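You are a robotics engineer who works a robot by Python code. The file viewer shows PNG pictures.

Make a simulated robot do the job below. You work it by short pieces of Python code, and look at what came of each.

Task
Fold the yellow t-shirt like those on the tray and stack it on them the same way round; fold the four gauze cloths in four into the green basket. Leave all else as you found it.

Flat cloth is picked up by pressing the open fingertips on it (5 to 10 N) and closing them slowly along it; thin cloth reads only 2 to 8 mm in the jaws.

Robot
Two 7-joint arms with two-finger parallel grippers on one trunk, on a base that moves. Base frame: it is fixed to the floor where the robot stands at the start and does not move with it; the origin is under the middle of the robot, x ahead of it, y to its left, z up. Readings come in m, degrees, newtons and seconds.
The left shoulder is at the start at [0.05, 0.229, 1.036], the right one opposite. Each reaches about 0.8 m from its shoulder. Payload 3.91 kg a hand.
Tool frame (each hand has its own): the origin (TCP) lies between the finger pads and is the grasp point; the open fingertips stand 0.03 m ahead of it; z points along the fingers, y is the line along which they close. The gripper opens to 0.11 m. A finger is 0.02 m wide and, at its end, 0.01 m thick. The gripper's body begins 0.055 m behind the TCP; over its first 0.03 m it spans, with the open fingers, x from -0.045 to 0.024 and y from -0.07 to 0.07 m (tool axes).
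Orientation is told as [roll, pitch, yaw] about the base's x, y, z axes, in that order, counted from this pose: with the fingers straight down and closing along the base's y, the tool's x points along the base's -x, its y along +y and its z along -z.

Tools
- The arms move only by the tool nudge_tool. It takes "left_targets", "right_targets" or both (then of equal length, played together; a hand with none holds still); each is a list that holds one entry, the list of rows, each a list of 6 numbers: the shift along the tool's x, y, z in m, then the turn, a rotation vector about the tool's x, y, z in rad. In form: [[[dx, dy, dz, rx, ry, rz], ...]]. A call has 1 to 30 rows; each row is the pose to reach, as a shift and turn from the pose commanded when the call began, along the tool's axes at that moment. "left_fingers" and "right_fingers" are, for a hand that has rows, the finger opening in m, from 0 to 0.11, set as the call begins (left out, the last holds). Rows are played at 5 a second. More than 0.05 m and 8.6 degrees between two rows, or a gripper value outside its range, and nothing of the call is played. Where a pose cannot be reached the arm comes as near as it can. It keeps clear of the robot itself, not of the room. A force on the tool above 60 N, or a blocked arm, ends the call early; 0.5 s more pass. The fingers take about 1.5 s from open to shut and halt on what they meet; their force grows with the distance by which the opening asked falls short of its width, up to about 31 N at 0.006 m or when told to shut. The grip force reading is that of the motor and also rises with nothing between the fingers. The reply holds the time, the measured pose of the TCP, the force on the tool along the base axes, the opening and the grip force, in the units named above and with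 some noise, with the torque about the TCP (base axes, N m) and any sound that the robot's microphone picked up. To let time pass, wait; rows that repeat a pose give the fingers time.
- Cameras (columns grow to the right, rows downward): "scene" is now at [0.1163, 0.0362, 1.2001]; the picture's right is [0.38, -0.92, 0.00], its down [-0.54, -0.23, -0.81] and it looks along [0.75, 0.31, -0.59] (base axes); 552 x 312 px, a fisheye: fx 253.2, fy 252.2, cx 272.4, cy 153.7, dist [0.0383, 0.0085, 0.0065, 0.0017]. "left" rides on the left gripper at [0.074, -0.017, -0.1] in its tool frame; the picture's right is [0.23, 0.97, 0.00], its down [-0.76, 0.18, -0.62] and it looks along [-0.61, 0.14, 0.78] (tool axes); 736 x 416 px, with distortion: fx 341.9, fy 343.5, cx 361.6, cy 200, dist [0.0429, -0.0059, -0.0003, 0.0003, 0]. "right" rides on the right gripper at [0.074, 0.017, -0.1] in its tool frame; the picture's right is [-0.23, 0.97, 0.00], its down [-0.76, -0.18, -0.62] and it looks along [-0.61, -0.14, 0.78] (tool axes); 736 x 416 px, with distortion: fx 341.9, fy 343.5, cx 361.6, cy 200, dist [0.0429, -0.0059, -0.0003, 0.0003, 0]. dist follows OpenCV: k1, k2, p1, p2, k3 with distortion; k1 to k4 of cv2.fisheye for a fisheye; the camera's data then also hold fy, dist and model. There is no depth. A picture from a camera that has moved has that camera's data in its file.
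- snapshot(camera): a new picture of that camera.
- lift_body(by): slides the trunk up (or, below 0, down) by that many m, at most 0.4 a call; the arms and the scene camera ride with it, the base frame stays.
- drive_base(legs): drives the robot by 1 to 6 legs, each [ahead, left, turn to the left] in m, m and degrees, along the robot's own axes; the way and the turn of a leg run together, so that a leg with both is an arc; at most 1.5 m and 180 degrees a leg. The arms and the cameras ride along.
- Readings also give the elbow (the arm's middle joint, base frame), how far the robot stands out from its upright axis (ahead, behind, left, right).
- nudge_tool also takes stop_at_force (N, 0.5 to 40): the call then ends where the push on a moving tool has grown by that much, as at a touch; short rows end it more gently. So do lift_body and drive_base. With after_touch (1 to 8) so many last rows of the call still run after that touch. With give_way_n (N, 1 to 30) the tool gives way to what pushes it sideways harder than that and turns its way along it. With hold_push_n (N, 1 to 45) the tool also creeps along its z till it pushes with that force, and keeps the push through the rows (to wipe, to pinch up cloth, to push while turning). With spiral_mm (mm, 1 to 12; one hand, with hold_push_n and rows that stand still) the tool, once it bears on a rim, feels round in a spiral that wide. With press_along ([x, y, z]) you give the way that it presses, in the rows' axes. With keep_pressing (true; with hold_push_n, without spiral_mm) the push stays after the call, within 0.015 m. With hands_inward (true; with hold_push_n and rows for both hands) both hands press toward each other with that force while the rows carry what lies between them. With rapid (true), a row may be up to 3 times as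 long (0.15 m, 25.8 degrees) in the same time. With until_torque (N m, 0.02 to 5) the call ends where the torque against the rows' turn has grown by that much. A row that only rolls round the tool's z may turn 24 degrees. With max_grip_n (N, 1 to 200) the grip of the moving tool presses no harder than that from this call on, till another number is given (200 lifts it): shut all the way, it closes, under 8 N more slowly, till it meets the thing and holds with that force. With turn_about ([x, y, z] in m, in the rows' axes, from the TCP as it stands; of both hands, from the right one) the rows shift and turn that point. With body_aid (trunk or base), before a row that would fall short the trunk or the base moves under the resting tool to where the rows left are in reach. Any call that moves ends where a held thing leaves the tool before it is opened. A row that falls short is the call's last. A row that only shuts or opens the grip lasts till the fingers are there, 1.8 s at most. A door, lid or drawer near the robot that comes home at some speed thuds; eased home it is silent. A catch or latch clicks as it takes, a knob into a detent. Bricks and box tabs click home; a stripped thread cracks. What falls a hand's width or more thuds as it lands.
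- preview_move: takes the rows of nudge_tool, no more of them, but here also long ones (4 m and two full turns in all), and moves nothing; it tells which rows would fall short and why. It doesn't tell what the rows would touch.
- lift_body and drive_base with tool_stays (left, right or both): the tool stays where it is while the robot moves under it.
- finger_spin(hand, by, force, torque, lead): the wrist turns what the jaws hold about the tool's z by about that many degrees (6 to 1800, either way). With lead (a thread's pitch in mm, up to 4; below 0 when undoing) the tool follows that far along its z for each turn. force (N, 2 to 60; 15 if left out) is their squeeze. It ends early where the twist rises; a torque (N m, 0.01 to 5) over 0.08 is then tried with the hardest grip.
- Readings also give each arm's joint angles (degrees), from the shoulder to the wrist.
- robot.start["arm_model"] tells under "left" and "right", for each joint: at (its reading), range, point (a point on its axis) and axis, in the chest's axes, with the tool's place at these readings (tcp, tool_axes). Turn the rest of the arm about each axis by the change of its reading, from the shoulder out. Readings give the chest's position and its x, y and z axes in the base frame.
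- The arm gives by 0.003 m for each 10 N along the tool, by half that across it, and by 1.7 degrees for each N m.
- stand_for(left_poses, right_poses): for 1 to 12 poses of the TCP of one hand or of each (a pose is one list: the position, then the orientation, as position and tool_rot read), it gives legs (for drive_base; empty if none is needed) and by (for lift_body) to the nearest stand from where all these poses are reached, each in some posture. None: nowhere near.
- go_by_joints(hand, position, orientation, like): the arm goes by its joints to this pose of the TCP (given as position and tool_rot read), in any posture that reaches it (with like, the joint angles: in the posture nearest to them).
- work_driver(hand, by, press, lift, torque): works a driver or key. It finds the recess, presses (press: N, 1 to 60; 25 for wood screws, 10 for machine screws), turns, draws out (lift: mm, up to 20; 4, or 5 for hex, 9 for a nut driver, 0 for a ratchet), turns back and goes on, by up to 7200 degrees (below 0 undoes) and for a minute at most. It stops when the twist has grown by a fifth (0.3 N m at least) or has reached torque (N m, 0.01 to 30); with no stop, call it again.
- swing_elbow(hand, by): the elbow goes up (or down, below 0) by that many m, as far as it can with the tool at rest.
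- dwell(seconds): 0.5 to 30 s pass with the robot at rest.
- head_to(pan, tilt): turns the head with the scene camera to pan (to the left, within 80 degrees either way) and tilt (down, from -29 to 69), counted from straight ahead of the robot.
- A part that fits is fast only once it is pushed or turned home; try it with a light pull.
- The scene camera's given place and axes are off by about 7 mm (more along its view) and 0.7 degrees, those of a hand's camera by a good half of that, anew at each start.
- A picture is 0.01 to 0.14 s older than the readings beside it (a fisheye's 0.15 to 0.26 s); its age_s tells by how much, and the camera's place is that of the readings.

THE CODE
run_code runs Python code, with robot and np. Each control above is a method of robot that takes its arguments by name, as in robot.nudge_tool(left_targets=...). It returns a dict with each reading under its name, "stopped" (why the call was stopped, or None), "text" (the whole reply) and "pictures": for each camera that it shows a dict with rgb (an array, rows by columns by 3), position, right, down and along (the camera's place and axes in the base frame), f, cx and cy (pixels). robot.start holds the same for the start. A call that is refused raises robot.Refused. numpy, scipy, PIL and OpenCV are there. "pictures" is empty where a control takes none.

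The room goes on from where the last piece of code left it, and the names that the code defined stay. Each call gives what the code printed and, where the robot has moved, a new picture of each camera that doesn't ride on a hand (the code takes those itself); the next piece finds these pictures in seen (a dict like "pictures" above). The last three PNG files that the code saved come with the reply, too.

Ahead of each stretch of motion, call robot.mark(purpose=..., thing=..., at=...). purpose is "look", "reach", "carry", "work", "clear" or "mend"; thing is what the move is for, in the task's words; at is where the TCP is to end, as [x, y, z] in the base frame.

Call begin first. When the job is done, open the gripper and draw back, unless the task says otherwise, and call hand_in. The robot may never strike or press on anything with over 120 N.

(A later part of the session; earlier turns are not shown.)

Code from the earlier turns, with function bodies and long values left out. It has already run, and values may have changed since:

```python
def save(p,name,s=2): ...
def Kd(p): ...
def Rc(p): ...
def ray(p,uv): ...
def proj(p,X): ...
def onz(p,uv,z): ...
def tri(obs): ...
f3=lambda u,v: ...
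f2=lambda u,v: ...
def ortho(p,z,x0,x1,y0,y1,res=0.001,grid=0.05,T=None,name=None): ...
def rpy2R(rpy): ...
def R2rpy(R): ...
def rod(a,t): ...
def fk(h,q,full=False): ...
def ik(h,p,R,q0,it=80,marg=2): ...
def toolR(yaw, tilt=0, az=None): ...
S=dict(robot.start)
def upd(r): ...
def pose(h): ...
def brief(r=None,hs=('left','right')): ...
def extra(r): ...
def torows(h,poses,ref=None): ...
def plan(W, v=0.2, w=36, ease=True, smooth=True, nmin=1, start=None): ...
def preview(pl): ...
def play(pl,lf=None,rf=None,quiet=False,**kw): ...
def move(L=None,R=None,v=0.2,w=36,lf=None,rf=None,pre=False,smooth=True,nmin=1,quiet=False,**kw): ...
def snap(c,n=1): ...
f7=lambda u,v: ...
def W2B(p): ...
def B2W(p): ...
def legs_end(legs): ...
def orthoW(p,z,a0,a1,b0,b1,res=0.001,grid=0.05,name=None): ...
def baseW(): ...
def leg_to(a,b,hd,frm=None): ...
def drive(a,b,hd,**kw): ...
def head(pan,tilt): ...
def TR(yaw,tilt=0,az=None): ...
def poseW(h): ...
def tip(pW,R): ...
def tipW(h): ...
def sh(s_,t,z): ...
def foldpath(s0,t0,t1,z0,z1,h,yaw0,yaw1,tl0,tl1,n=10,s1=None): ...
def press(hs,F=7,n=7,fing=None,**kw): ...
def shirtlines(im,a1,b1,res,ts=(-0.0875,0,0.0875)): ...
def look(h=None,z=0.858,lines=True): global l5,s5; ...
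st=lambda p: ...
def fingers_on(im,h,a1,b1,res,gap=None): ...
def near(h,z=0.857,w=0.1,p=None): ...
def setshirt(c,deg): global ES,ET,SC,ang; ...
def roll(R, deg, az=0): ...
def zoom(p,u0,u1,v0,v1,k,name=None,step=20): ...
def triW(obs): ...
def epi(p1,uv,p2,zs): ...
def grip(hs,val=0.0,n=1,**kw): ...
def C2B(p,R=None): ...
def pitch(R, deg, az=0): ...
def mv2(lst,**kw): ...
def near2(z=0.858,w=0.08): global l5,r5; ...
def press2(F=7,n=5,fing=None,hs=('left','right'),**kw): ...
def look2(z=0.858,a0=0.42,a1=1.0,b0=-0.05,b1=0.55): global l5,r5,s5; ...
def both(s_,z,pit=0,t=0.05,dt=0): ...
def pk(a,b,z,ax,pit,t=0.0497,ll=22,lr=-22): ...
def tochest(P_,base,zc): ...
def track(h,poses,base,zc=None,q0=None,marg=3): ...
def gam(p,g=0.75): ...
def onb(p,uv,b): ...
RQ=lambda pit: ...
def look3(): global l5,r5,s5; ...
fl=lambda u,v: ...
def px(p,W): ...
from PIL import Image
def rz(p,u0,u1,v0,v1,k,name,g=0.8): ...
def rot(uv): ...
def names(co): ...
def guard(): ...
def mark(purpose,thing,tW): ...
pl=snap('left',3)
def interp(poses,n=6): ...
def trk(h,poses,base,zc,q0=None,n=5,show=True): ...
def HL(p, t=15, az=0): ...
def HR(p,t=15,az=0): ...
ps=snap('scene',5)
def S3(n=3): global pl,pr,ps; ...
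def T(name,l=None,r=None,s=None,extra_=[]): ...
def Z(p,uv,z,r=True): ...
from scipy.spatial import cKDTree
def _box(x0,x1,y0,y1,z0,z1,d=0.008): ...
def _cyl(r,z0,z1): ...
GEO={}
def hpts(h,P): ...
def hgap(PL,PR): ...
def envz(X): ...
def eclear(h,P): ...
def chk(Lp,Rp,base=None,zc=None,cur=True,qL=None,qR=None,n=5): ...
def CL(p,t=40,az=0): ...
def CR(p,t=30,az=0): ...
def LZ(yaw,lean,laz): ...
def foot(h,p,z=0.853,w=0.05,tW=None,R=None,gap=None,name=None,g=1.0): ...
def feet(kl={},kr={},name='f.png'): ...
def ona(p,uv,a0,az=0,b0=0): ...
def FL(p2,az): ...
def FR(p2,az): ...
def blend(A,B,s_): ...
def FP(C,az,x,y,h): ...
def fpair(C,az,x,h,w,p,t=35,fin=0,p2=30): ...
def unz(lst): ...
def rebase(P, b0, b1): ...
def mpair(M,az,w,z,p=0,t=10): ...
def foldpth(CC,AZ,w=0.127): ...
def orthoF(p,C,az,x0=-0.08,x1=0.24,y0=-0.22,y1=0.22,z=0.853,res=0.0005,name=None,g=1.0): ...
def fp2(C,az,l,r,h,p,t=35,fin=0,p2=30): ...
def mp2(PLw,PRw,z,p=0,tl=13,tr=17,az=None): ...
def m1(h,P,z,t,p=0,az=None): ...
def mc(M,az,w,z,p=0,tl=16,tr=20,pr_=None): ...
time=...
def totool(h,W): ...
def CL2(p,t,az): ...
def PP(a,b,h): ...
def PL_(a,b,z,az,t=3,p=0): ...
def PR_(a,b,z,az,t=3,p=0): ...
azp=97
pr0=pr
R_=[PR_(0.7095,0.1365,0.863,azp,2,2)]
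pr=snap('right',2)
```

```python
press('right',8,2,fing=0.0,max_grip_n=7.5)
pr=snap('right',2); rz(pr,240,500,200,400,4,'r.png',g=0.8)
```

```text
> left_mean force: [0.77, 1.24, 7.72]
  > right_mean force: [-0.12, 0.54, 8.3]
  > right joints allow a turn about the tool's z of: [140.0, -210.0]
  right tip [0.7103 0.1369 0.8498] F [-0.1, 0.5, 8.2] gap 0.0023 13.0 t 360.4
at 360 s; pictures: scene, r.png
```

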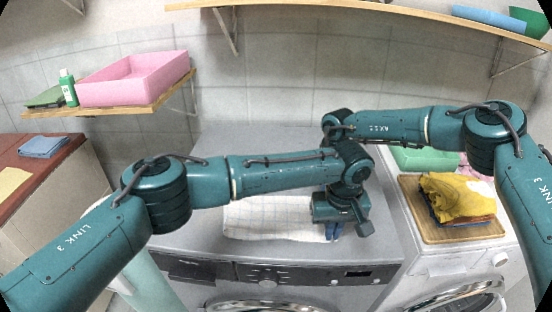

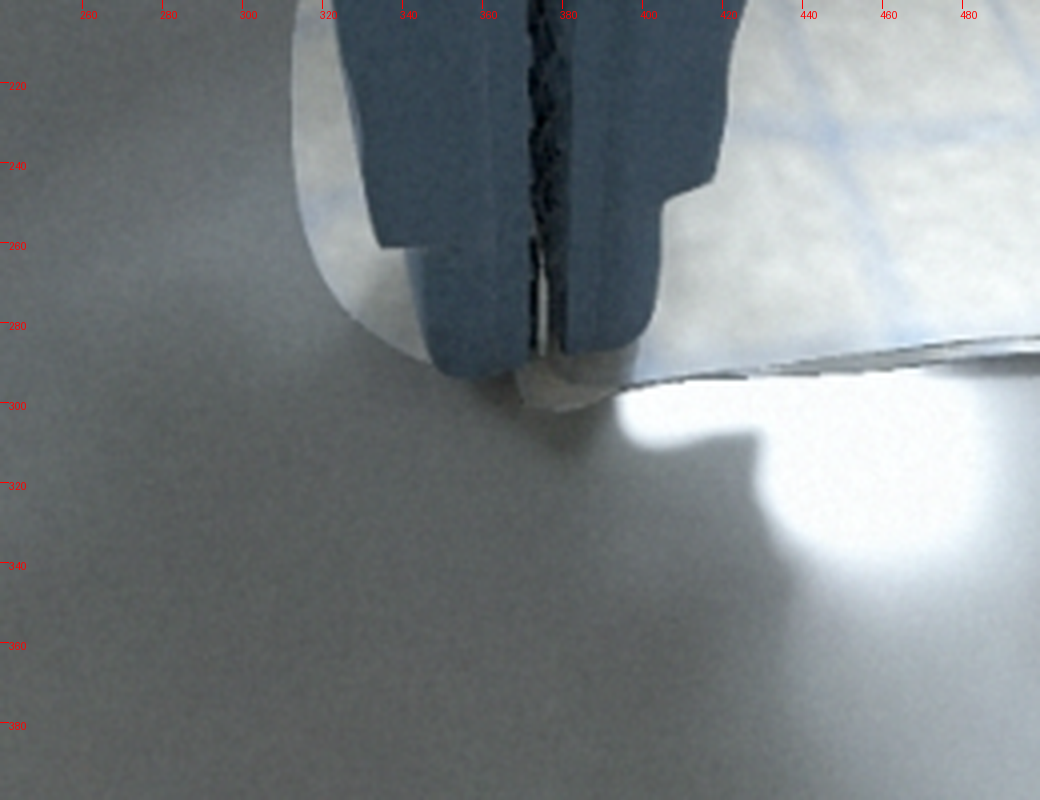

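```python
pL=tipW('left'); pR=tipW('right'); print(np.linalg.norm((pL-pR)[:2]))
azp=np.degrees(np.arctan2(*(pL-pR)[1::-1]))-90+360*0; azp%=360; print(azp)
mark('work','gauze cloth (white)',[0.60,0.15,0.94])
L_=[PL_(pL[0],pL[1]+0.002,0.872,96,3),PL_(pL[0],pL[1]+0.014,0.91,95,4)]
R_=[PR_(pR[0],pR[1]+0.002,0.872,96,3),PR_(pR[0],pR[1]+0.014,0.91,95,4)]
move(L=L_,R=R_,v=0.06,quiet=True)
S3(); brief()
rz(pl,200,560,160,416,3,'l.png',g=1.1); rz(pr,200,560,160,416,3,'r.png',g=0.9)
```

```text
0.11026077501122448
93.23691629625444
  > left joints allow a turn about the tool's z of: [240.0, -100.0]
  > right joints allow a turn about the tool's z of: [140.0, -210.0]
  left [0.5416, 0.2929, 0.9356] [-0.2, -3.8, 19.8] F [-0.7, 0.4, 0.1] gap 0.0041 8.0 q [84.6, -7.5, -88.1, 68.2, 80.5, -89.3, 75.7]
  right [0.6508, 0.3283, 0.936] [0.1, -4.6, -160.5] F [0.5, 0.1, 0.1] gap 0.0023 12.8 q [101.9, 13.5, -121.3, 58.7, -61.5, 76.5, 37.4]
  t 362.5 base [0.0668, 0.2487, 19.7] chest [0.0689, 0.2487, 1.1531]
at 362 s; pictures: scene, l.png, r.png
```

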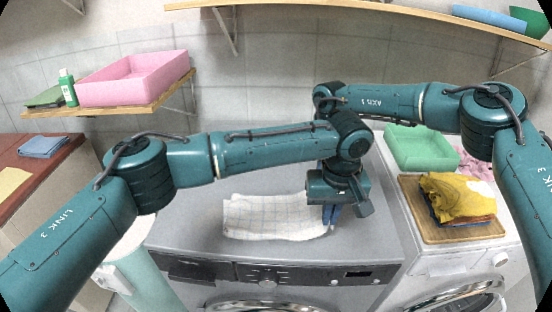

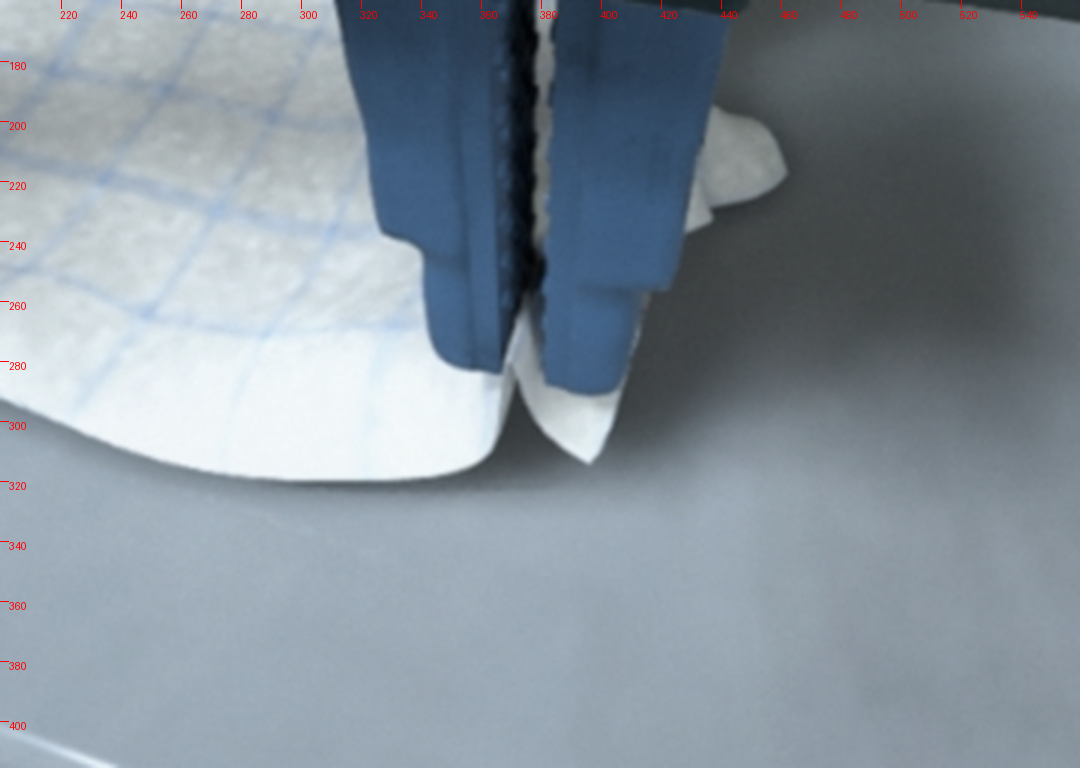

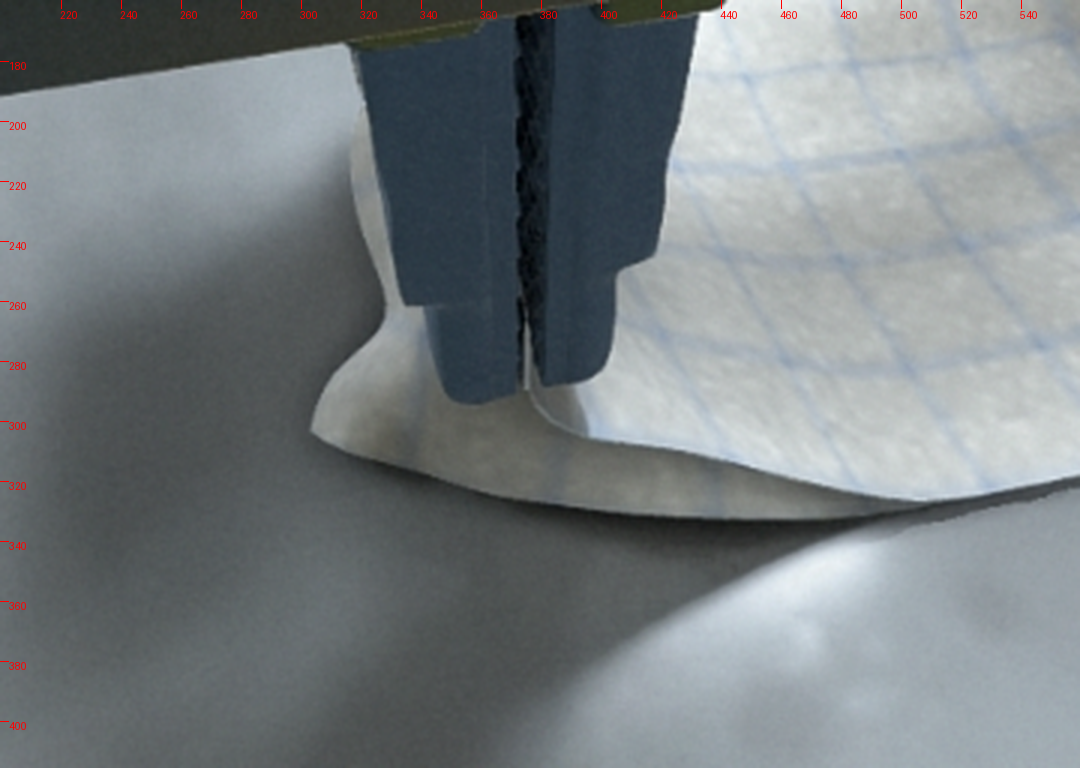

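```python
T('bottom corner',l=(462,217),r=(303,303))
zoom(ps,300,360,190,250,14,'s.png')
print(tipW('left'),tipW('right'))
for z_ in (0.855,0.865,0.875,0.885): print(z_,Z(pr,(303,303),z_),Z(pr,(385,327),z_),Z(pr,(327,262),z_))
```

```text
bottom corner [0.6917 0.1097 0.8534] [0.0012, 0.0012]
[0.6004 0.1449 0.9057] [0.7107 0.1509 0.9061]
0.855 [0.6927 0.1112 0.855 ] [0.714  0.1548 0.855 ] [0.6667 0.1261 0.855 ]
0.865 [0.6985 0.1128 0.865 ] [0.7186 0.154  0.865 ] [0.674  0.1269 0.865 ]
0.875 [0.7043 0.1145 0.875 ] [0.7231 0.1532 0.875 ] [0.6813 0.1277 0.875 ]
0.885 [0.7101 0.1161 0.885 ] [0.7277 0.1523 0.885 ] [0.6885 0.1285 0.885 ]
at 362 s; pictures: s.png
```

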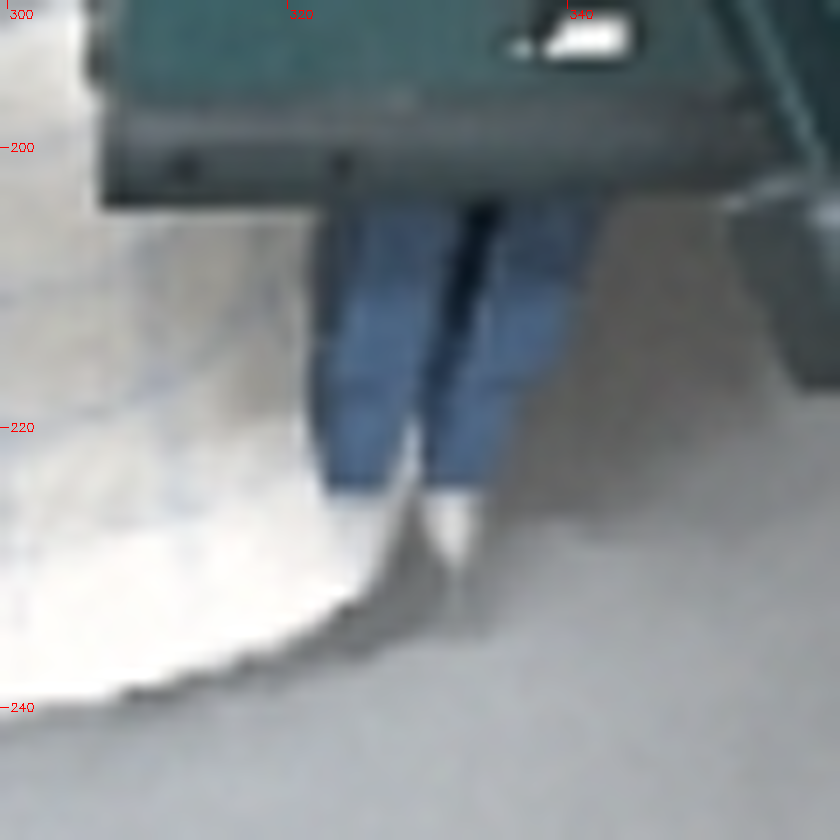

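```python
def go(L_=None,R_=None,purpose=None,thing=None,gmin=0.012,**kw):
    n_=len(L_ or R_)
    LL=L_ or [pose('left')]*n_; RR2=R_ or [pose('right')]*n_
    IL,IR=interp([pose('left')]+LL,6),interp([pose('right')]+RR2,6)
    gs=[hgap(a_,b_) for a_,b_ in zip(IL,IR)]; ev=[min(eclear('left',a_),eclear('right',b_)) for a_,b_ in zip(IL,IR)]
    eR,QR,ER=trk('right',[pose('right')]+RR2,baseW(),S['chest position'][2],None,4,False)
    print('min gap %.3f env %.3f elbR b %.2f'%(min(gs[1:]),min(ev),ER[:,1].min()))
    if min(gs[1:])<gmin or min(ev)<0.006 or ER[:,1].min()<-0.835:
        print('NOT MOVED'); chk(LL,RR2); return False
    pk_={k:kw[k] for k in ('v','w') if k in kw}
    r_=move(L=L_,R=R_,pre=True,**pk_)
    if 'every row is in reach' not in r_['text'] or 'short' in r_['text']:
        print('NOT MOVED'); chk(LL,RR2); return False
    if purpose: mark(purpose,thing,B2W((L_ or R_)[-1][0]))
    else: guard()
    move(L=L_,R=R_,**kw); return True
WH='gauze cloth (white)'
mark('mend',WH,[0.72,0.08,0.97])
move(R=[PR_(0.711,0.149,0.895,95,4)],rf=0.03,nmin=2,quiet=True)
L_=[PL_(0.595,0.165,0.945,92,6),PL_(0.62,0.24,1.05,55,8,5),PL_(0.66,0.285,1.17,5,12,18)]
R_=[tip([0.735,0.09,0.94],TR(-165,0)),tip([0.70,0.04,1.0],LZ(-125,25,70)),tip([0.67,0.10,1.06],TR(-88,-62))]
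if go(L_,R_,'mend',WH,v=0.14,rf=0.05):
    time.sleep(1.0); S3(2)
    rz(pr,100,640,140,416,2,'r.png',g=1.2); zoom(ps,200,380,50,230,5,'s.png'); rz(pl,100,640,140,416,2,'l.png',g=1.2)
```

```text
> right joints allow a turn about the tool's z of: [140.0, -210.0]
min gap 0.023 env 0.126 elbR b -0.23
preview 18 rows: every row is in reach
  > left joints allow a turn about the tool's z of: [140.0, -200.0]
  > right joints allow a turn about the tool's z of: [270.0, -110.0]
  left [0.5547, 0.4465, 1.1984] [18.4, -11.4, -74.1] F [-0.5, 0.2, 0.0] gap 0.0041 6.8 q [105.9, 16.7, -71.2, 77.7, 89.9, -96.9, -29.0]
  right [0.6294, 0.2427, 1.0733] [0.2, 62.2, -72.8] F [0.5, -0.4, -0.7] gap 0.0502 0.1 q [90.7, 56.2, -89.5, 82.2, -31.3, 65.5, -74.7]
  t 367.4 base [0.0668, 0.2487, 19.7] chest [0.0691, 0.2486, 1.1535]
at 369 s; pictures: scene, r.png, s.png, l.png
```

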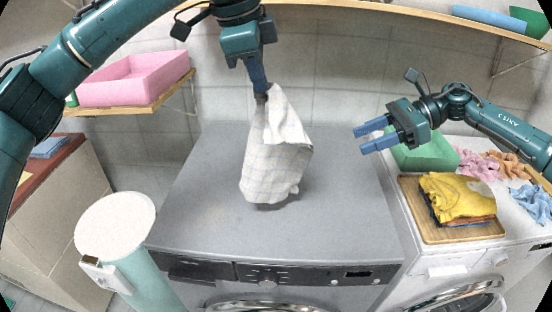

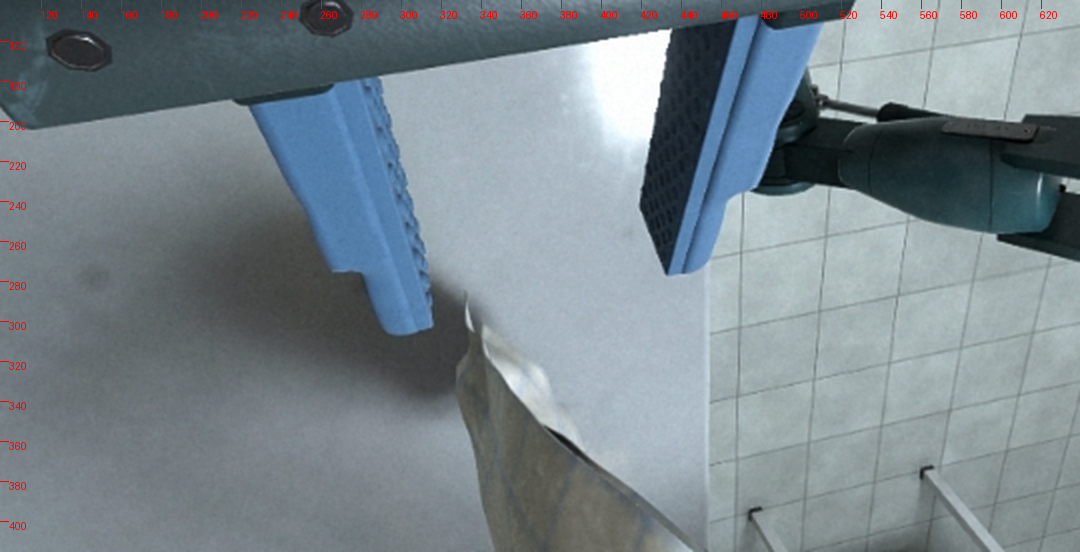

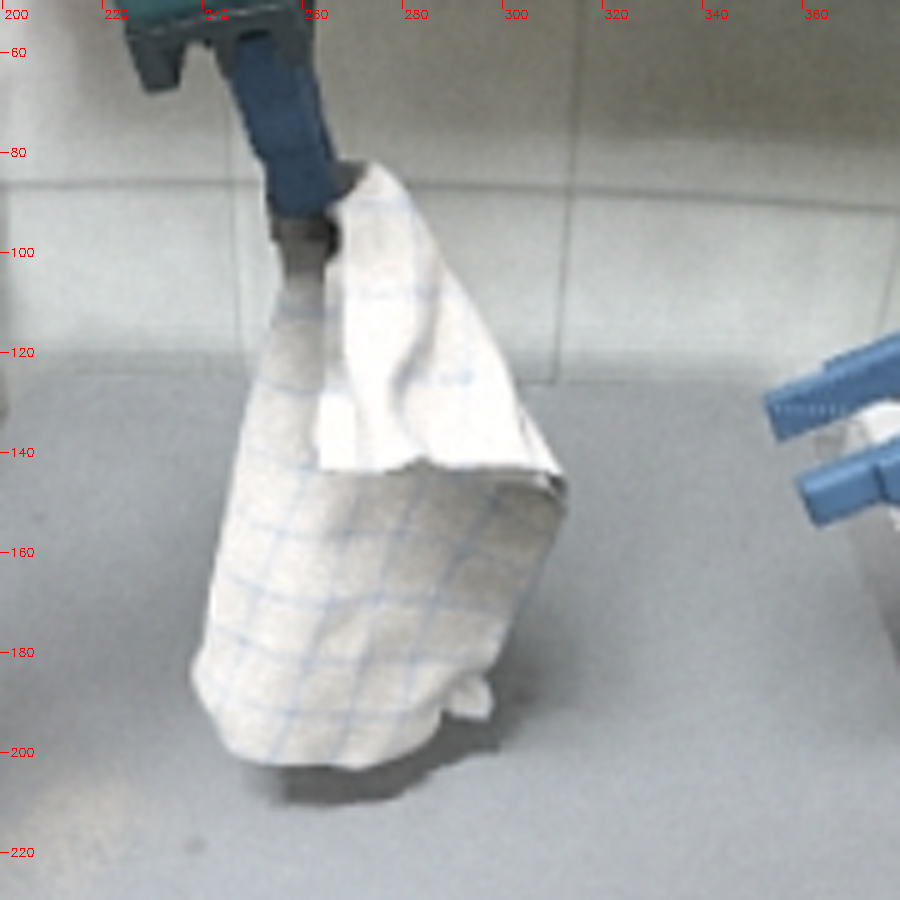

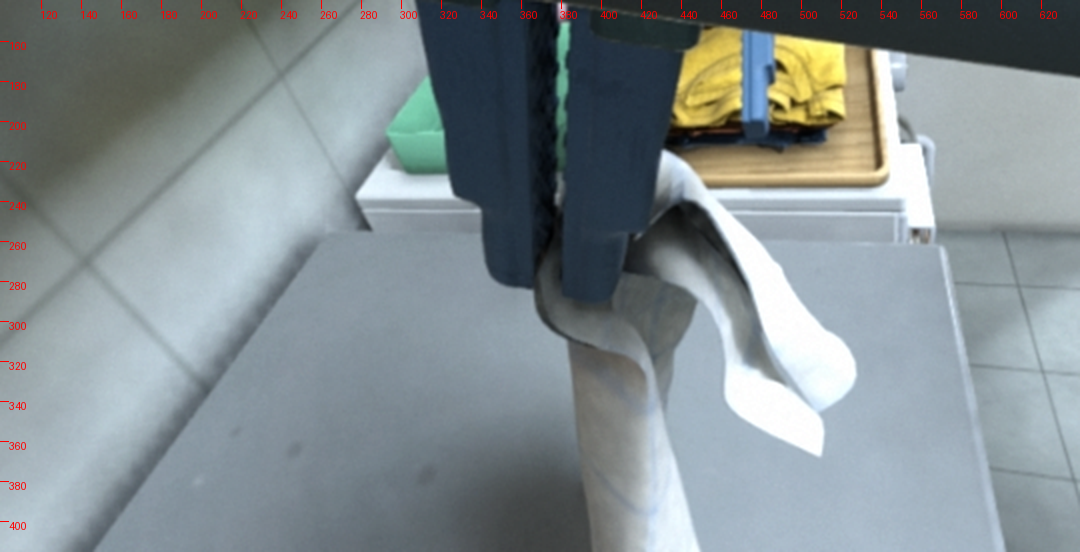

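```python
import inspect
S3(3)
brief()
rz(pl,0,736,0,416,2,'a.png')
rz(pr,0,736,0,416,2,'b.png')
zoom(ps,0,552,0,312,3,'c.png')
```

```text
left [0.5547, 0.4465, 1.1984] [18.4, -11.4, -74.1] F [-0.5, 0.2, 0.0] gap 0.0041 6.8 q [105.9, 16.7, -71.2, 77.7, 89.9, -96.9, -29.0]
  right [0.6294, 0.2427, 1.0733] [0.2, 62.2, -72.8] F [0.5, -0.4, -0.7] gap 0.0502 0.1 q [90.7, 56.2, -89.5, 82.2, -31.3, 65.5, -74.7]
  t 367.4 base [0.0668, 0.2487, 19.7] chest [0.0691, 0.2486, 1.1535]
at 369 s; pictures: a.png, b.png, c.png
```

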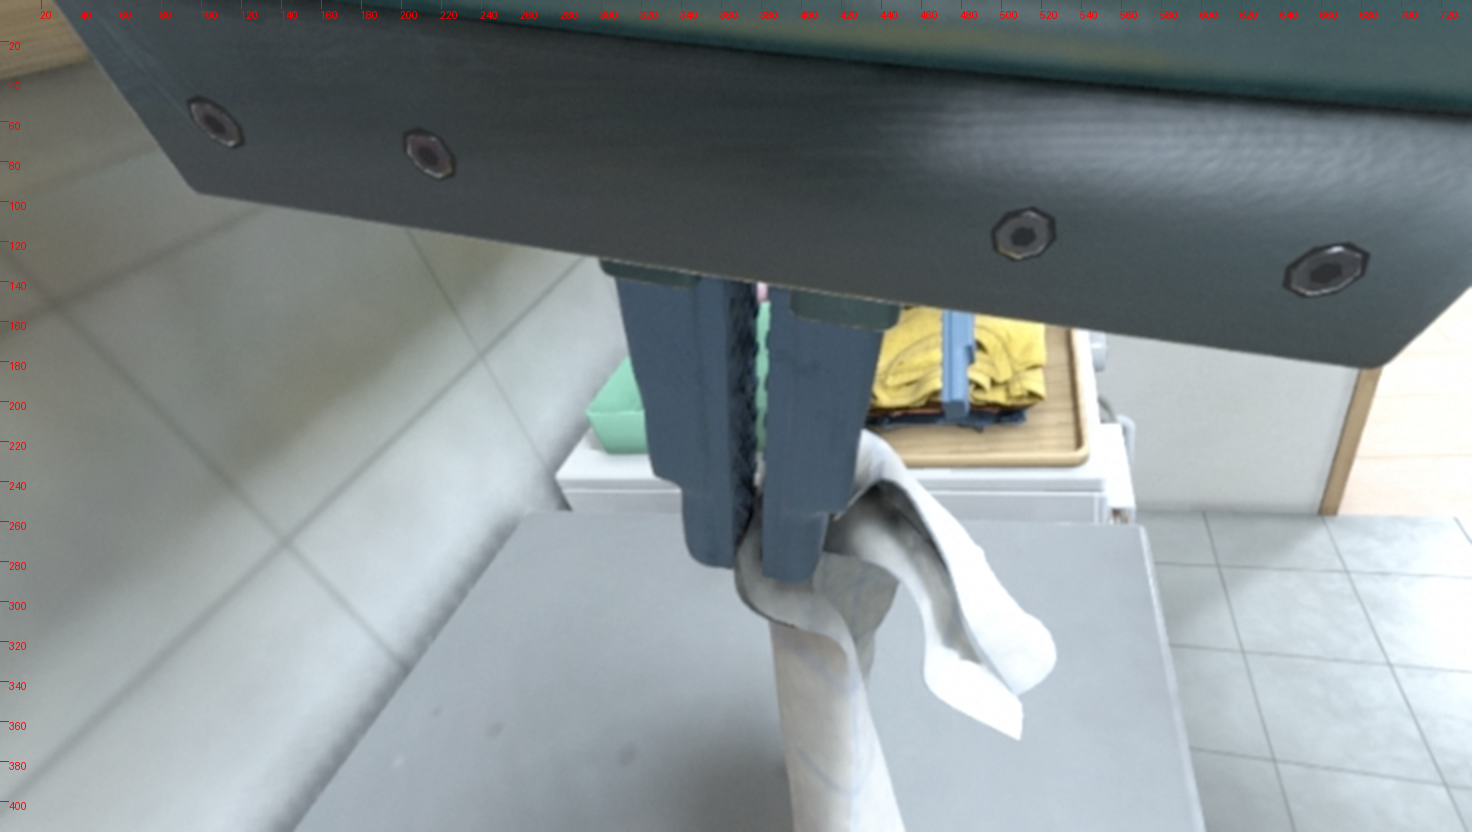

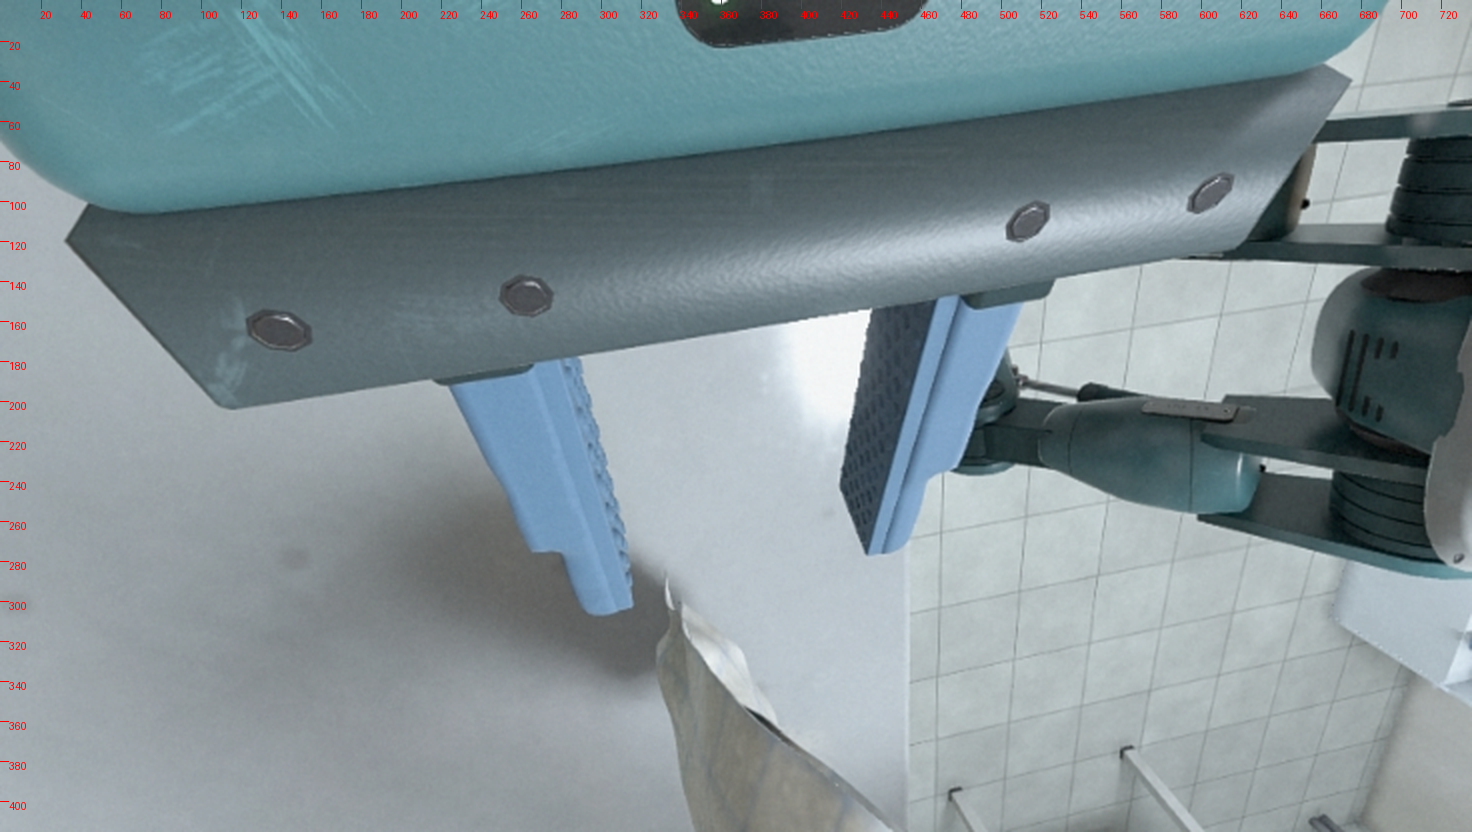

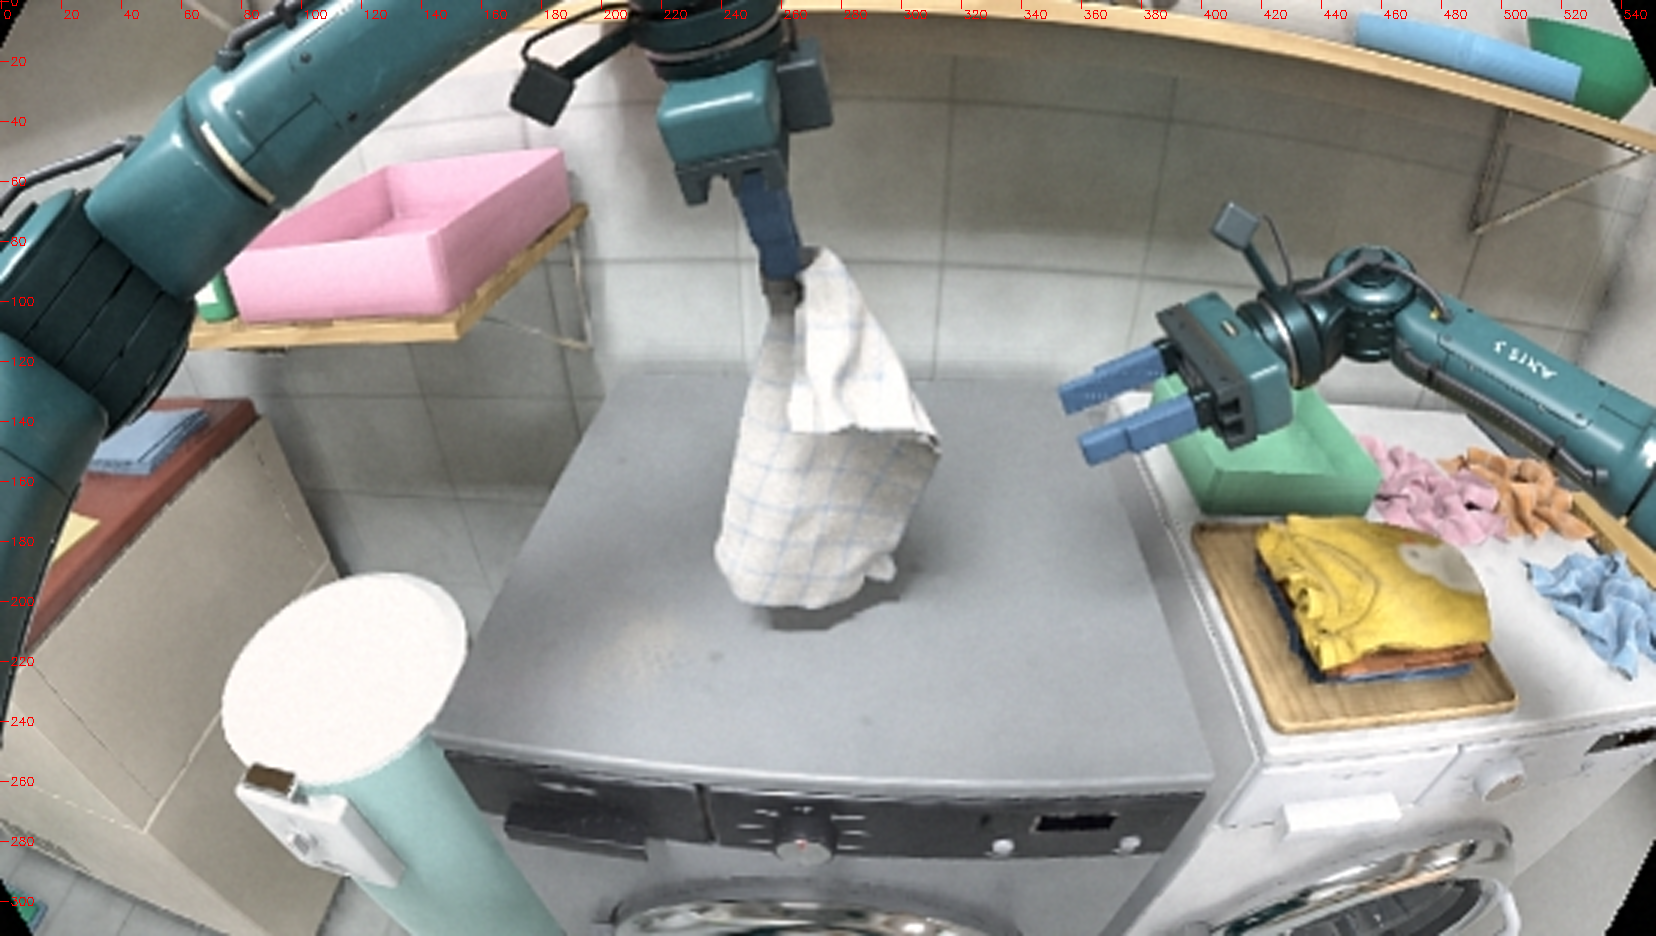

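```python
S3(5)
rz(pl,340,560,200,416,5,'a.png',g=2.0)
zoom(ps,225,335,70,215,8,'c.png',step=10)
T('tipA',l=(510,368),s=(263,143))
T('tipB',l=(510,344),s=(263,143))
T('tipB2',l=(510,344),s=(275,143))
T('bulge',l=(527,327),s=(275,143))
print(tipW('left'),tipW('right'))
print(B2W(ps['position']),B2W(pl['position']))
```

```text
tipA [0.6066 0.2777 1.0918] [0.0009, 0.0009]
tipB [0.6042 0.2733 1.0974] [0.006, 0.006]
tipB2 [0.6079 0.26   1.09  ] [0.0018, 0.0018]
bulge [0.5981 0.257  1.0984] [0.001, 0.001]
[0.6599 0.2845 1.1705] [0.6695 0.1004 1.0593]
[0.2538 0.2332 1.3188] [0.5996 0.3785 1.2711]
at 369 s; pictures: a.png, c.png
```

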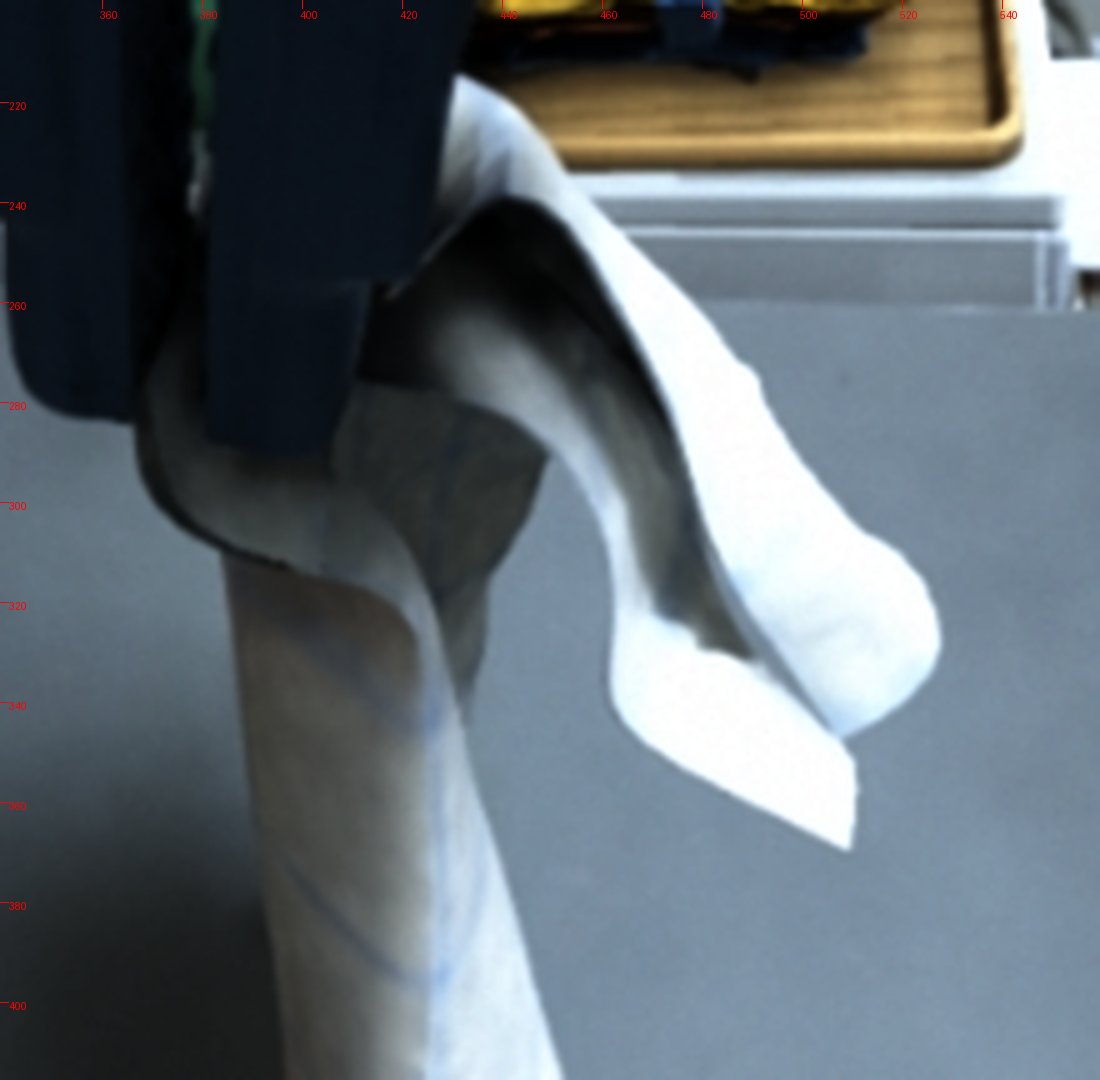

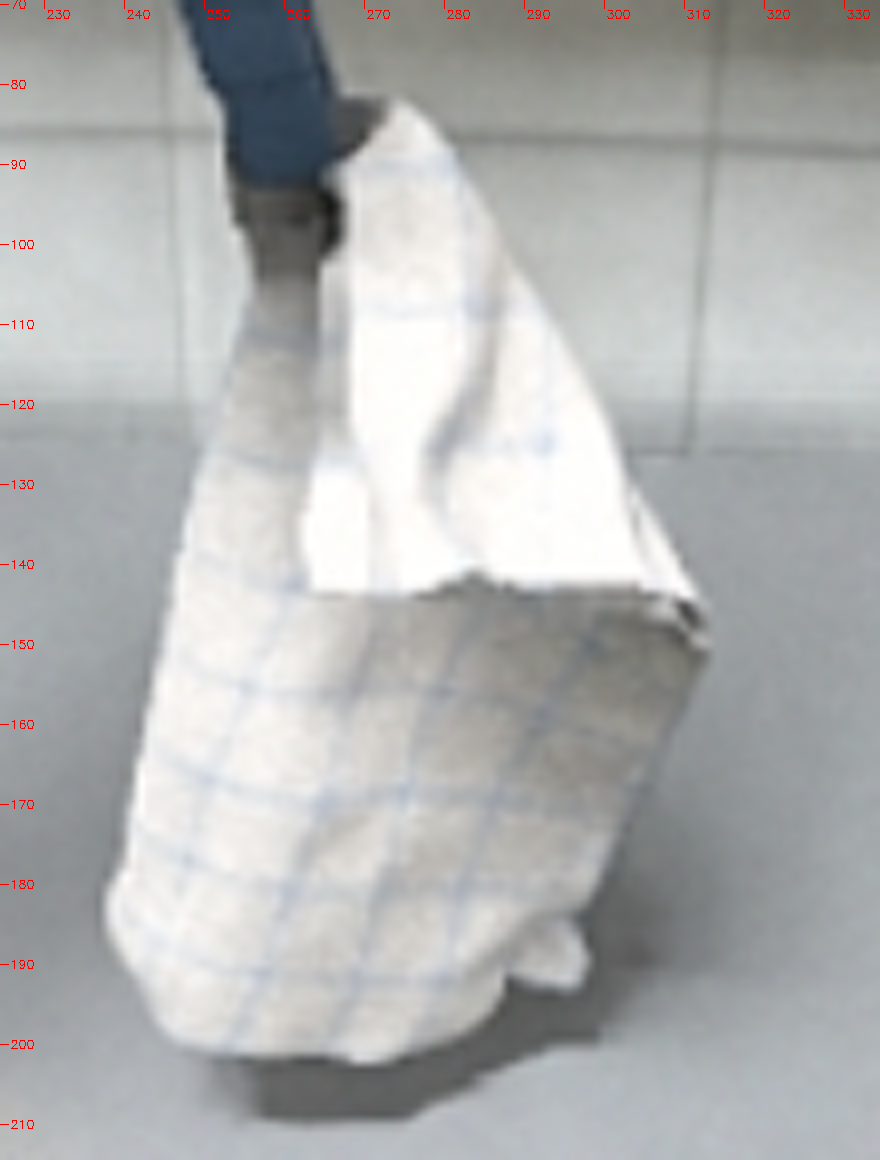

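```python
o=B2W(ps['position']); d=B2W(np.ravel(ray(ps,(312,146))))
for s_ in np.arange(0.42,0.58,0.02):
    X=o+d*s_; print(np.round(X,3), np.round(np.linalg.norm(X-np.array([0.606,0.265,1.09])),3), np.round(np.linalg.norm(X-tipW('left')),3), np.round(rot(np.ravel(proj(pl,W2B(X)[None])))))
def Rz_(d): 
    d=np.radians(d); return np.array([[np.cos(d),-np.sin(d),0],[np.sin(d),np.cos(d),0],[0,0,1]])
RL0=pose('left')[1]; tL0=tipW('left')
for dz in (60,80,100,120):
  for tw in ([0.66,0.285,1.17],[0.70,0.34,1.17]):
    Lp=[tip(tL0+(np.array(tw)-tL0)*f,Rz_(dz*f)@RL0) for f in (0.5,1)]
    c=np.array(tw)+Rz_(dz)@(np.array([0.606,0.268,1.10])-tL0)
    az=135+dz-180
    dv=np.array([np.cos(np.radians(az)),np.sin(np.radians(az)),0])
    Rp=[tip(c-0.07*dv+[0,0,0.02],TR(az-180,-70)),tip(c+0.02*dv,TR(az-180,-70))]
    print(dz,tw,np.round(c,3),az); chk(Lp,Rp)
```

```text
[0.605 0.197 1.091] 0.068 0.131 [515. 258.]
[0.621 0.195 1.08 ] 0.072 0.133 [490. 266.]
[0.638 0.194 1.069] 0.081 0.138 [468. 274.]
[0.655 0.192 1.058] 0.094 0.146 [448. 280.]
[0.672 0.19  1.048] 0.108 0.156 [430. 286.]
[0.688 0.188 1.037] 0.124 0.167 [414. 292.]
[0.705 0.187 1.026] 0.142 0.18 [399. 297.]
[0.722 0.185 1.015] 0.159 0.195 [386. 301.]
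60 [0.66, 0.285, 1.17] [0.647 0.23  1.1  ] 15
0 L 0.000 [106, 16, -71, 77, 90, -97, -29] R 0.000 [91, 56, -89, 81, -31, 66, -75] elbR b -0.23 z 1.16 elbL z 1.24 gap 0.222 env 0.372 0.181
1 L 0.000 [109, 12, -76, 76, 85, -101, 2] R 0.000 [109, 32, -96, 140, -146, 92, 101] elbR b -0.26 z 1.17 elbL z 1.25 gap 0.072 env 0.372 0.201
2 L 0.000 [112, 5, -80, 68, 84, -109, 28] R 0.000 [105, 30, -100, 123, -152, 78, 96] elbR b -0.13 z 1.22 elbL z 1.26 gap 0.003 env 0.372 0.235
60 [0.7, 0.34, 1.17] [0.687 0.285 1.1  ] 15
0 L 0.000 [106, 16, -71, 77, 90, -97, -29] R 0.000 [91, 56, -89, 81, -31, 66, -75] elbR b -0.23 z 1.16 elbL z 1.24 gap 0.222 env 0.372 0.181
1 L 0.000 [109, 14, -76, 73, 84, -100, -4] R 0.000 [107, 23, -96, 126, -147, 89, 99] elbR b -0.25 z 1.17 elbL z 1.25 gap 0.042 env 0.372 0.217
2 L 0.000 [111, 9, -81, 62, 81, -106, 18] R 0.000 [102, 20, -99, 108, -152, 75, 93] elbR b -0.08 z 1.21 elbL z 1.26 gap 0.003 env 0.372 0.235
80 [0.66, 0.285, 1.17] [0.667 0.229 1.1  ] 35
0 L 0.000 [106, 16, -71, 77, 90, -97, -29] R 0.000 [91, 56, -89, 81, -31, 66, -75] elbR b -0.23 z 1.16 elbL z 1.24 gap 0.222 env 0.372 0.181
1 L 0.000 [110, 10, -77, 74, 84, -104, 11] R 0.000 [109, 55, -101, 138, -147, 52, 80] elbR b -0.26 z 1.16 elbL z 1.25 gap 0.073 env 0.372 0.197
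2 L 0.000 [114, -1, -85, 58, 87, -112, 43] R 0.000 [104, 42, -101, 120, -151, 47, 81] elbR b -0.22 z 1.21 elbL z 1.27 gap 0.003 env 0.372 0.235
80 [0.7, 0.34, 1.17] [0.707 0.284 1.1  ] 35
0 L 0.000 [106, 16, -71, 77, 90, -97, -29] R 0.000 [91, 56, -89, 81, -31, 66, -75] elbR b -0.23 z 1.16 elbL z 1.24 gap 0.222 env 0.372 0.181
1 L 0.000 [110, 12, -78, 71, 83, -103, 6] R 0.000 [146, 21, -143, 126, 12, -36, -45] elbR b -0.25 z 1.16 elbL z 1.25 gap 0.041 env 0.372 0.202
2 L 0.000 [112, 2, -83, 52, 80, -111, 33] R 0.000 [134, 12, -141, 106, 12, -31, -45] elbR b -0.07 z 1.36 elbL z 1.26 gap 0.003 env 0.372 0.235
100 [0.66, 0.285, 1.17] [0.686 0.235 1.1  ] 55
0 L 0.000 [106, 16, -71, 77, 90, -97, -29] R 0.000 [91, 56, -89, 81, -31, 66, -75] elbR b -0.23 z 1.16 elbL z 1.24 gap 0.222 env 0.372 0.181
1 L 0.000 [111, 7, -79, 71, 84, -106, 20] R 0.000 [126, 58, -124, 122, -110, 10, 36] elbR b -0.26 z 1.16 elbL z 1.25 gap 0.072 env 0.372 0.194
2 L 0.000 [119, -8, -98, 45, 99, -112, 56] R 0.000 [109, 44, -110, 108, -125, 15, 49] elbR b -0.23 z 1.22 elbL z 1.27 gap 0.003 env 0.372 0.235
100 [0.7, 0.34, 1.17] [0.726 0.29  1.1  ] 55
0 L 0.000 [106, 16, -71, 77, 90, -97, -29] R 0.000 [91, 56, -89, 81, -31, 66, -75] elbR b -0.23 z 1.16 elbL z 1.24 gap 0.222 env 0.372 0.181
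1 L 0.000 [111, 10, -79, 69, 83, -105, 15] R 0.000 [138, 33, -144, 111, -58, -11, 1] elbR b -0.23 z 1.16 elbL z 1.25 gap 0.043 env 0.372 0.201
2 L 0.000 [116, -6, -95, 36, 89, -112, 45] R 0.000 [127, 19, -138, 95, -56, -11, 3] elbR b -0.13 z 1.32 elbL z 1.27 gap 0.003 env 0.372 0.235
120 [0.66, 0.285, 1.17] [0.701 0.247 1.1  ] 75
0 L 0.000 [106, 16, -71, 77, 90, -97, -29] R 0.000 [91, 56, -89, 81, -31, 66, -75] elbR b -0.23 z 1.16 elbL z 1.24 gap 0.222 env 0.372 0.181
1 L 0.000 [112, 5, -80, 67, 84, -109, 28] R 0.000 [97, 55, -92, 97, -37, 36, -53] elbR b -0.23 z 1.16 elbL z 1.25 gap 0.079 env 0.372 0.194
2 L 0.000 [124, -19, -129, 26, 128, -112, 62] R 0.000 [96, 40, -95, 90, -39, 28, -50] elbR b -0.21 z 1.18 elbL z 1.28 gap 0.003 env 0.372 0.235
120 [0.7, 0.34, 1.17] [0.741 0.302 1.1  ] 75
0 L 0.000 [106, 16, -71, 77, 90, -97, -29] R 0.000 [91, 56, -89, 81, -31, 66, -75] elbR b -0.23 z 1.16 elbL z 1.24 gap 0.222 env 0.372 0.181
1 L 0.000 [111, 7, -80, 65, 82, -107, 23] R 0.000 [97, 43, -93, 85, -36, 35, -53] elbR b -0.22 z 1.16 elbL z 1.25 gap 0.064 env 0.372 0.201
2 L 0.006 [118, -20, -144, 12, 135, -112, 48] R 0.000 [95, 27, -94, 74, -37, 30, -53] elbR b -0.16 z 1.18 elbL z 1.27 gap 0.003 env 0.372 0.235
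at 369 s; pictures: none, as the robot has not moved
```

```python
try: print({k:(v if not hasattr(v,'shape') else v.shape) for k,v in GEO.items()})
except Exception as e: print(e)
def closest(PL,PR):
    A_=hpts('left',PL);B_=hpts('right',PR); d,i=cKDTree(A_).query(B_); j=d.argmin()
    return np.round(d[j],3),np.round(PL[1].T@(W2B(A_[i[j]])-PL[0]),3),np.round(PR[1].T@(W2B(B_[j])-PR[0]),3)
for dz in (100,110,120):
  for ln in (1.0,0.7,0.4):
    tw=np.array([0.66,0.285,1.17])
    RLn=Rz_(dz)@PL_(0,0,0,5,12*ln,18*ln)[1]
    c=tw+Rz_(dz)@(np.array([0.606,0.268,1.10])-tL0)
    az=135+dz-180
    dv=np.array([np.cos(np.radians(az)),np.sin(np.radians(az)),0])
    for tl in (-70,-85):
        print(dz,ln,tl,closest(tip(tw,RLn),tip(c+0.02*dv,TR(az-180,tl))),'camdown',closest(tip(tw,RLn),tip(c+0.02*dv,TR(az,-tl)))[0])
```

```text
{'left': (1718, 3), 'right': (1718, 3)}
100 1.0 -70 (np.float64(0.003), array([ 0.024, -0.07 , -0.075]), array([ 0.1  , -0.006, -0.103])) camdown 0.042
100 1.0 -85 (np.float64(0.028), array([ 0.024, -0.07 , -0.055]), array([ 0.1  , -0.006, -0.087])) camdown 0.071
100 0.7 -70 (np.float64(0.001), array([ 0.024, -0.07 , -0.055]), array([ 0.1  , -0.006, -0.087])) camdown 0.055
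100 0.7 -85 (np.float64(0.04), array([ 0.024, -0.07 , -0.055]), array([ 0.1  , -0.006, -0.087])) camdown 0.082
100 0.4 -70 (np.float64(0.012), array([ 0.024, -0.07 , -0.055]), array([ 0.1  , -0.006, -0.087])) camdown 0.067
100 0.4 -85 (np.float64(0.052), array([ 0.024, -0.07 , -0.055]), array([ 0.1  , -0.006, -0.087])) camdown 0.092
110 1.0 -70 (np.float64(0.003), array([ 0.024, -0.07 , -0.075]), array([ 0.1  , -0.006, -0.103])) camdown 0.042
110 1.0 -85 (np.float64(0.028), array([ 0.024, -0.07 , -0.055]), array([ 0.1  , -0.006, -0.087])) camdown 0.071
110 0.7 -70 (np.float64(0.001), array([ 0.024, -0.07 , -0.055]), array([ 0.1  , -0.006, -0.087])) camdown 0.055
110 0.7 -85 (np.float64(0.04), array([ 0.024, -0.07 , -0.055]), array([ 0.1  , -0.006, -0.087])) camdown 0.082
110 0.4 -70 (np.float64(0.012), array([ 0.024, -0.07 , -0.055]), array([ 0.1  , -0.006, -0.087])) camdown 0.067
110 0.4 -85 (np.float64(0.052), array([ 0.024, -0.07 , -0.055]), array([ 0.1  , -0.006, -0.087])) camdown 0.092
120 1.0 -70 (np.float64(0.003), array([ 0.024, -0.07 , -0.075]), array([ 0.1  , -0.006, -0.103])) camdown 0.042
120 1.0 -85 (np.float64(0.028), array([ 0.024, -0.07 , -0.055]), array([ 0.1  , -0.006, -0.087])) camdown 0.071
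120 0.7 -70 (np.float64(0.001), array([ 0.024, -0.07 , -0.055]), array([ 0.1  , -0.006, -0.087])) camdown 0.055
120 0.7 -85 (np.float64(0.04), array([ 0.024, -0.07 , -0.055]), array([ 0.1  , -0.006, -0.087])) camdown 0.082
120 0.4 -70 (np.float64(0.012), array([ 0.024, -0.07 , -0.055]), array([ 0.1  , -0.006, -0.087])) camdown 0.067
120 0.4 -85 (np.float64(0.052), array([ 0.024, -0.07 , -0.055]), array([ 0.1  , -0.006, -0.087])) camdown 0.092
at 369 s; pictures: none, as the robot has not moved
```

```python
tw=np.array([0.66,0.285,1.175]); dz=110
RLn=Rz_(dz)@PL_(0,0,0,5,12*0.75,18*0.75)[1]
c=tw+Rz_(dz)@(np.array([0.61,0.268,1.10])-tL0); az=68
dv=np.array([np.cos(np.radians(az)),np.sin(np.radians(az)),0])
print(c,c-0.085*dv)
Lp=[tip((tL0+tw)/2,blend(RL0,RLn,0.5)),tip(tw,RLn)]
Rn=TR(az-180,-82)
Rp=[tip([0.665,0.11,1.08],blend(pose('right')[1],Rn,0.5)),tip(c-0.085*dv+[0,0,0.003],Rn)]
if go(Lp,Rp,'reach',WH,v=0.1,w=36,rf=0.045):
    time.sleep(1.0); S3(3)
    rz(pl,0,736,0,416,2,'a.png',g=1.2); rz(pr,0,736,0,416,2,'b.png',g=1.2); zoom(ps,200,400,50,230,6,'c.png',step=10)
```

```text
[0.6926 0.2437 1.1045] [0.6608 0.1649 1.1045]
min gap 0.120 env 0.163 elbR b -0.26
preview 17 rows: every row is in reach
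  > left joints allow a turn about the tool's z of: [230.0, -110.0]
  > right joints allow a turn about the tool's z of: [310.0, -130.0]
  left [0.5656, 0.4358, 1.2038] [13.7, -8.8, 37.7] F [-0.6, 0.4, 0.0] gap 0.0041 7.2 q [119.5, -8.6, -98.2, 38.7, 103.8, -113.6, 63.3]
  right [0.5925, 0.2989, 1.112] [2.2, 81.9, -95.0] F [0.5, 0.1, -0.6] gap 0.0444 0.1 q [84.9, 64.2, -86.5, 110.4, -27.7, 18.6, -66.3]
  t 373.2 base [0.0668, 0.2487, 19.7] chest [0.069, 0.2487, 1.1536]
at 374 s; pictures: scene, a.png, b.png, c.png
```

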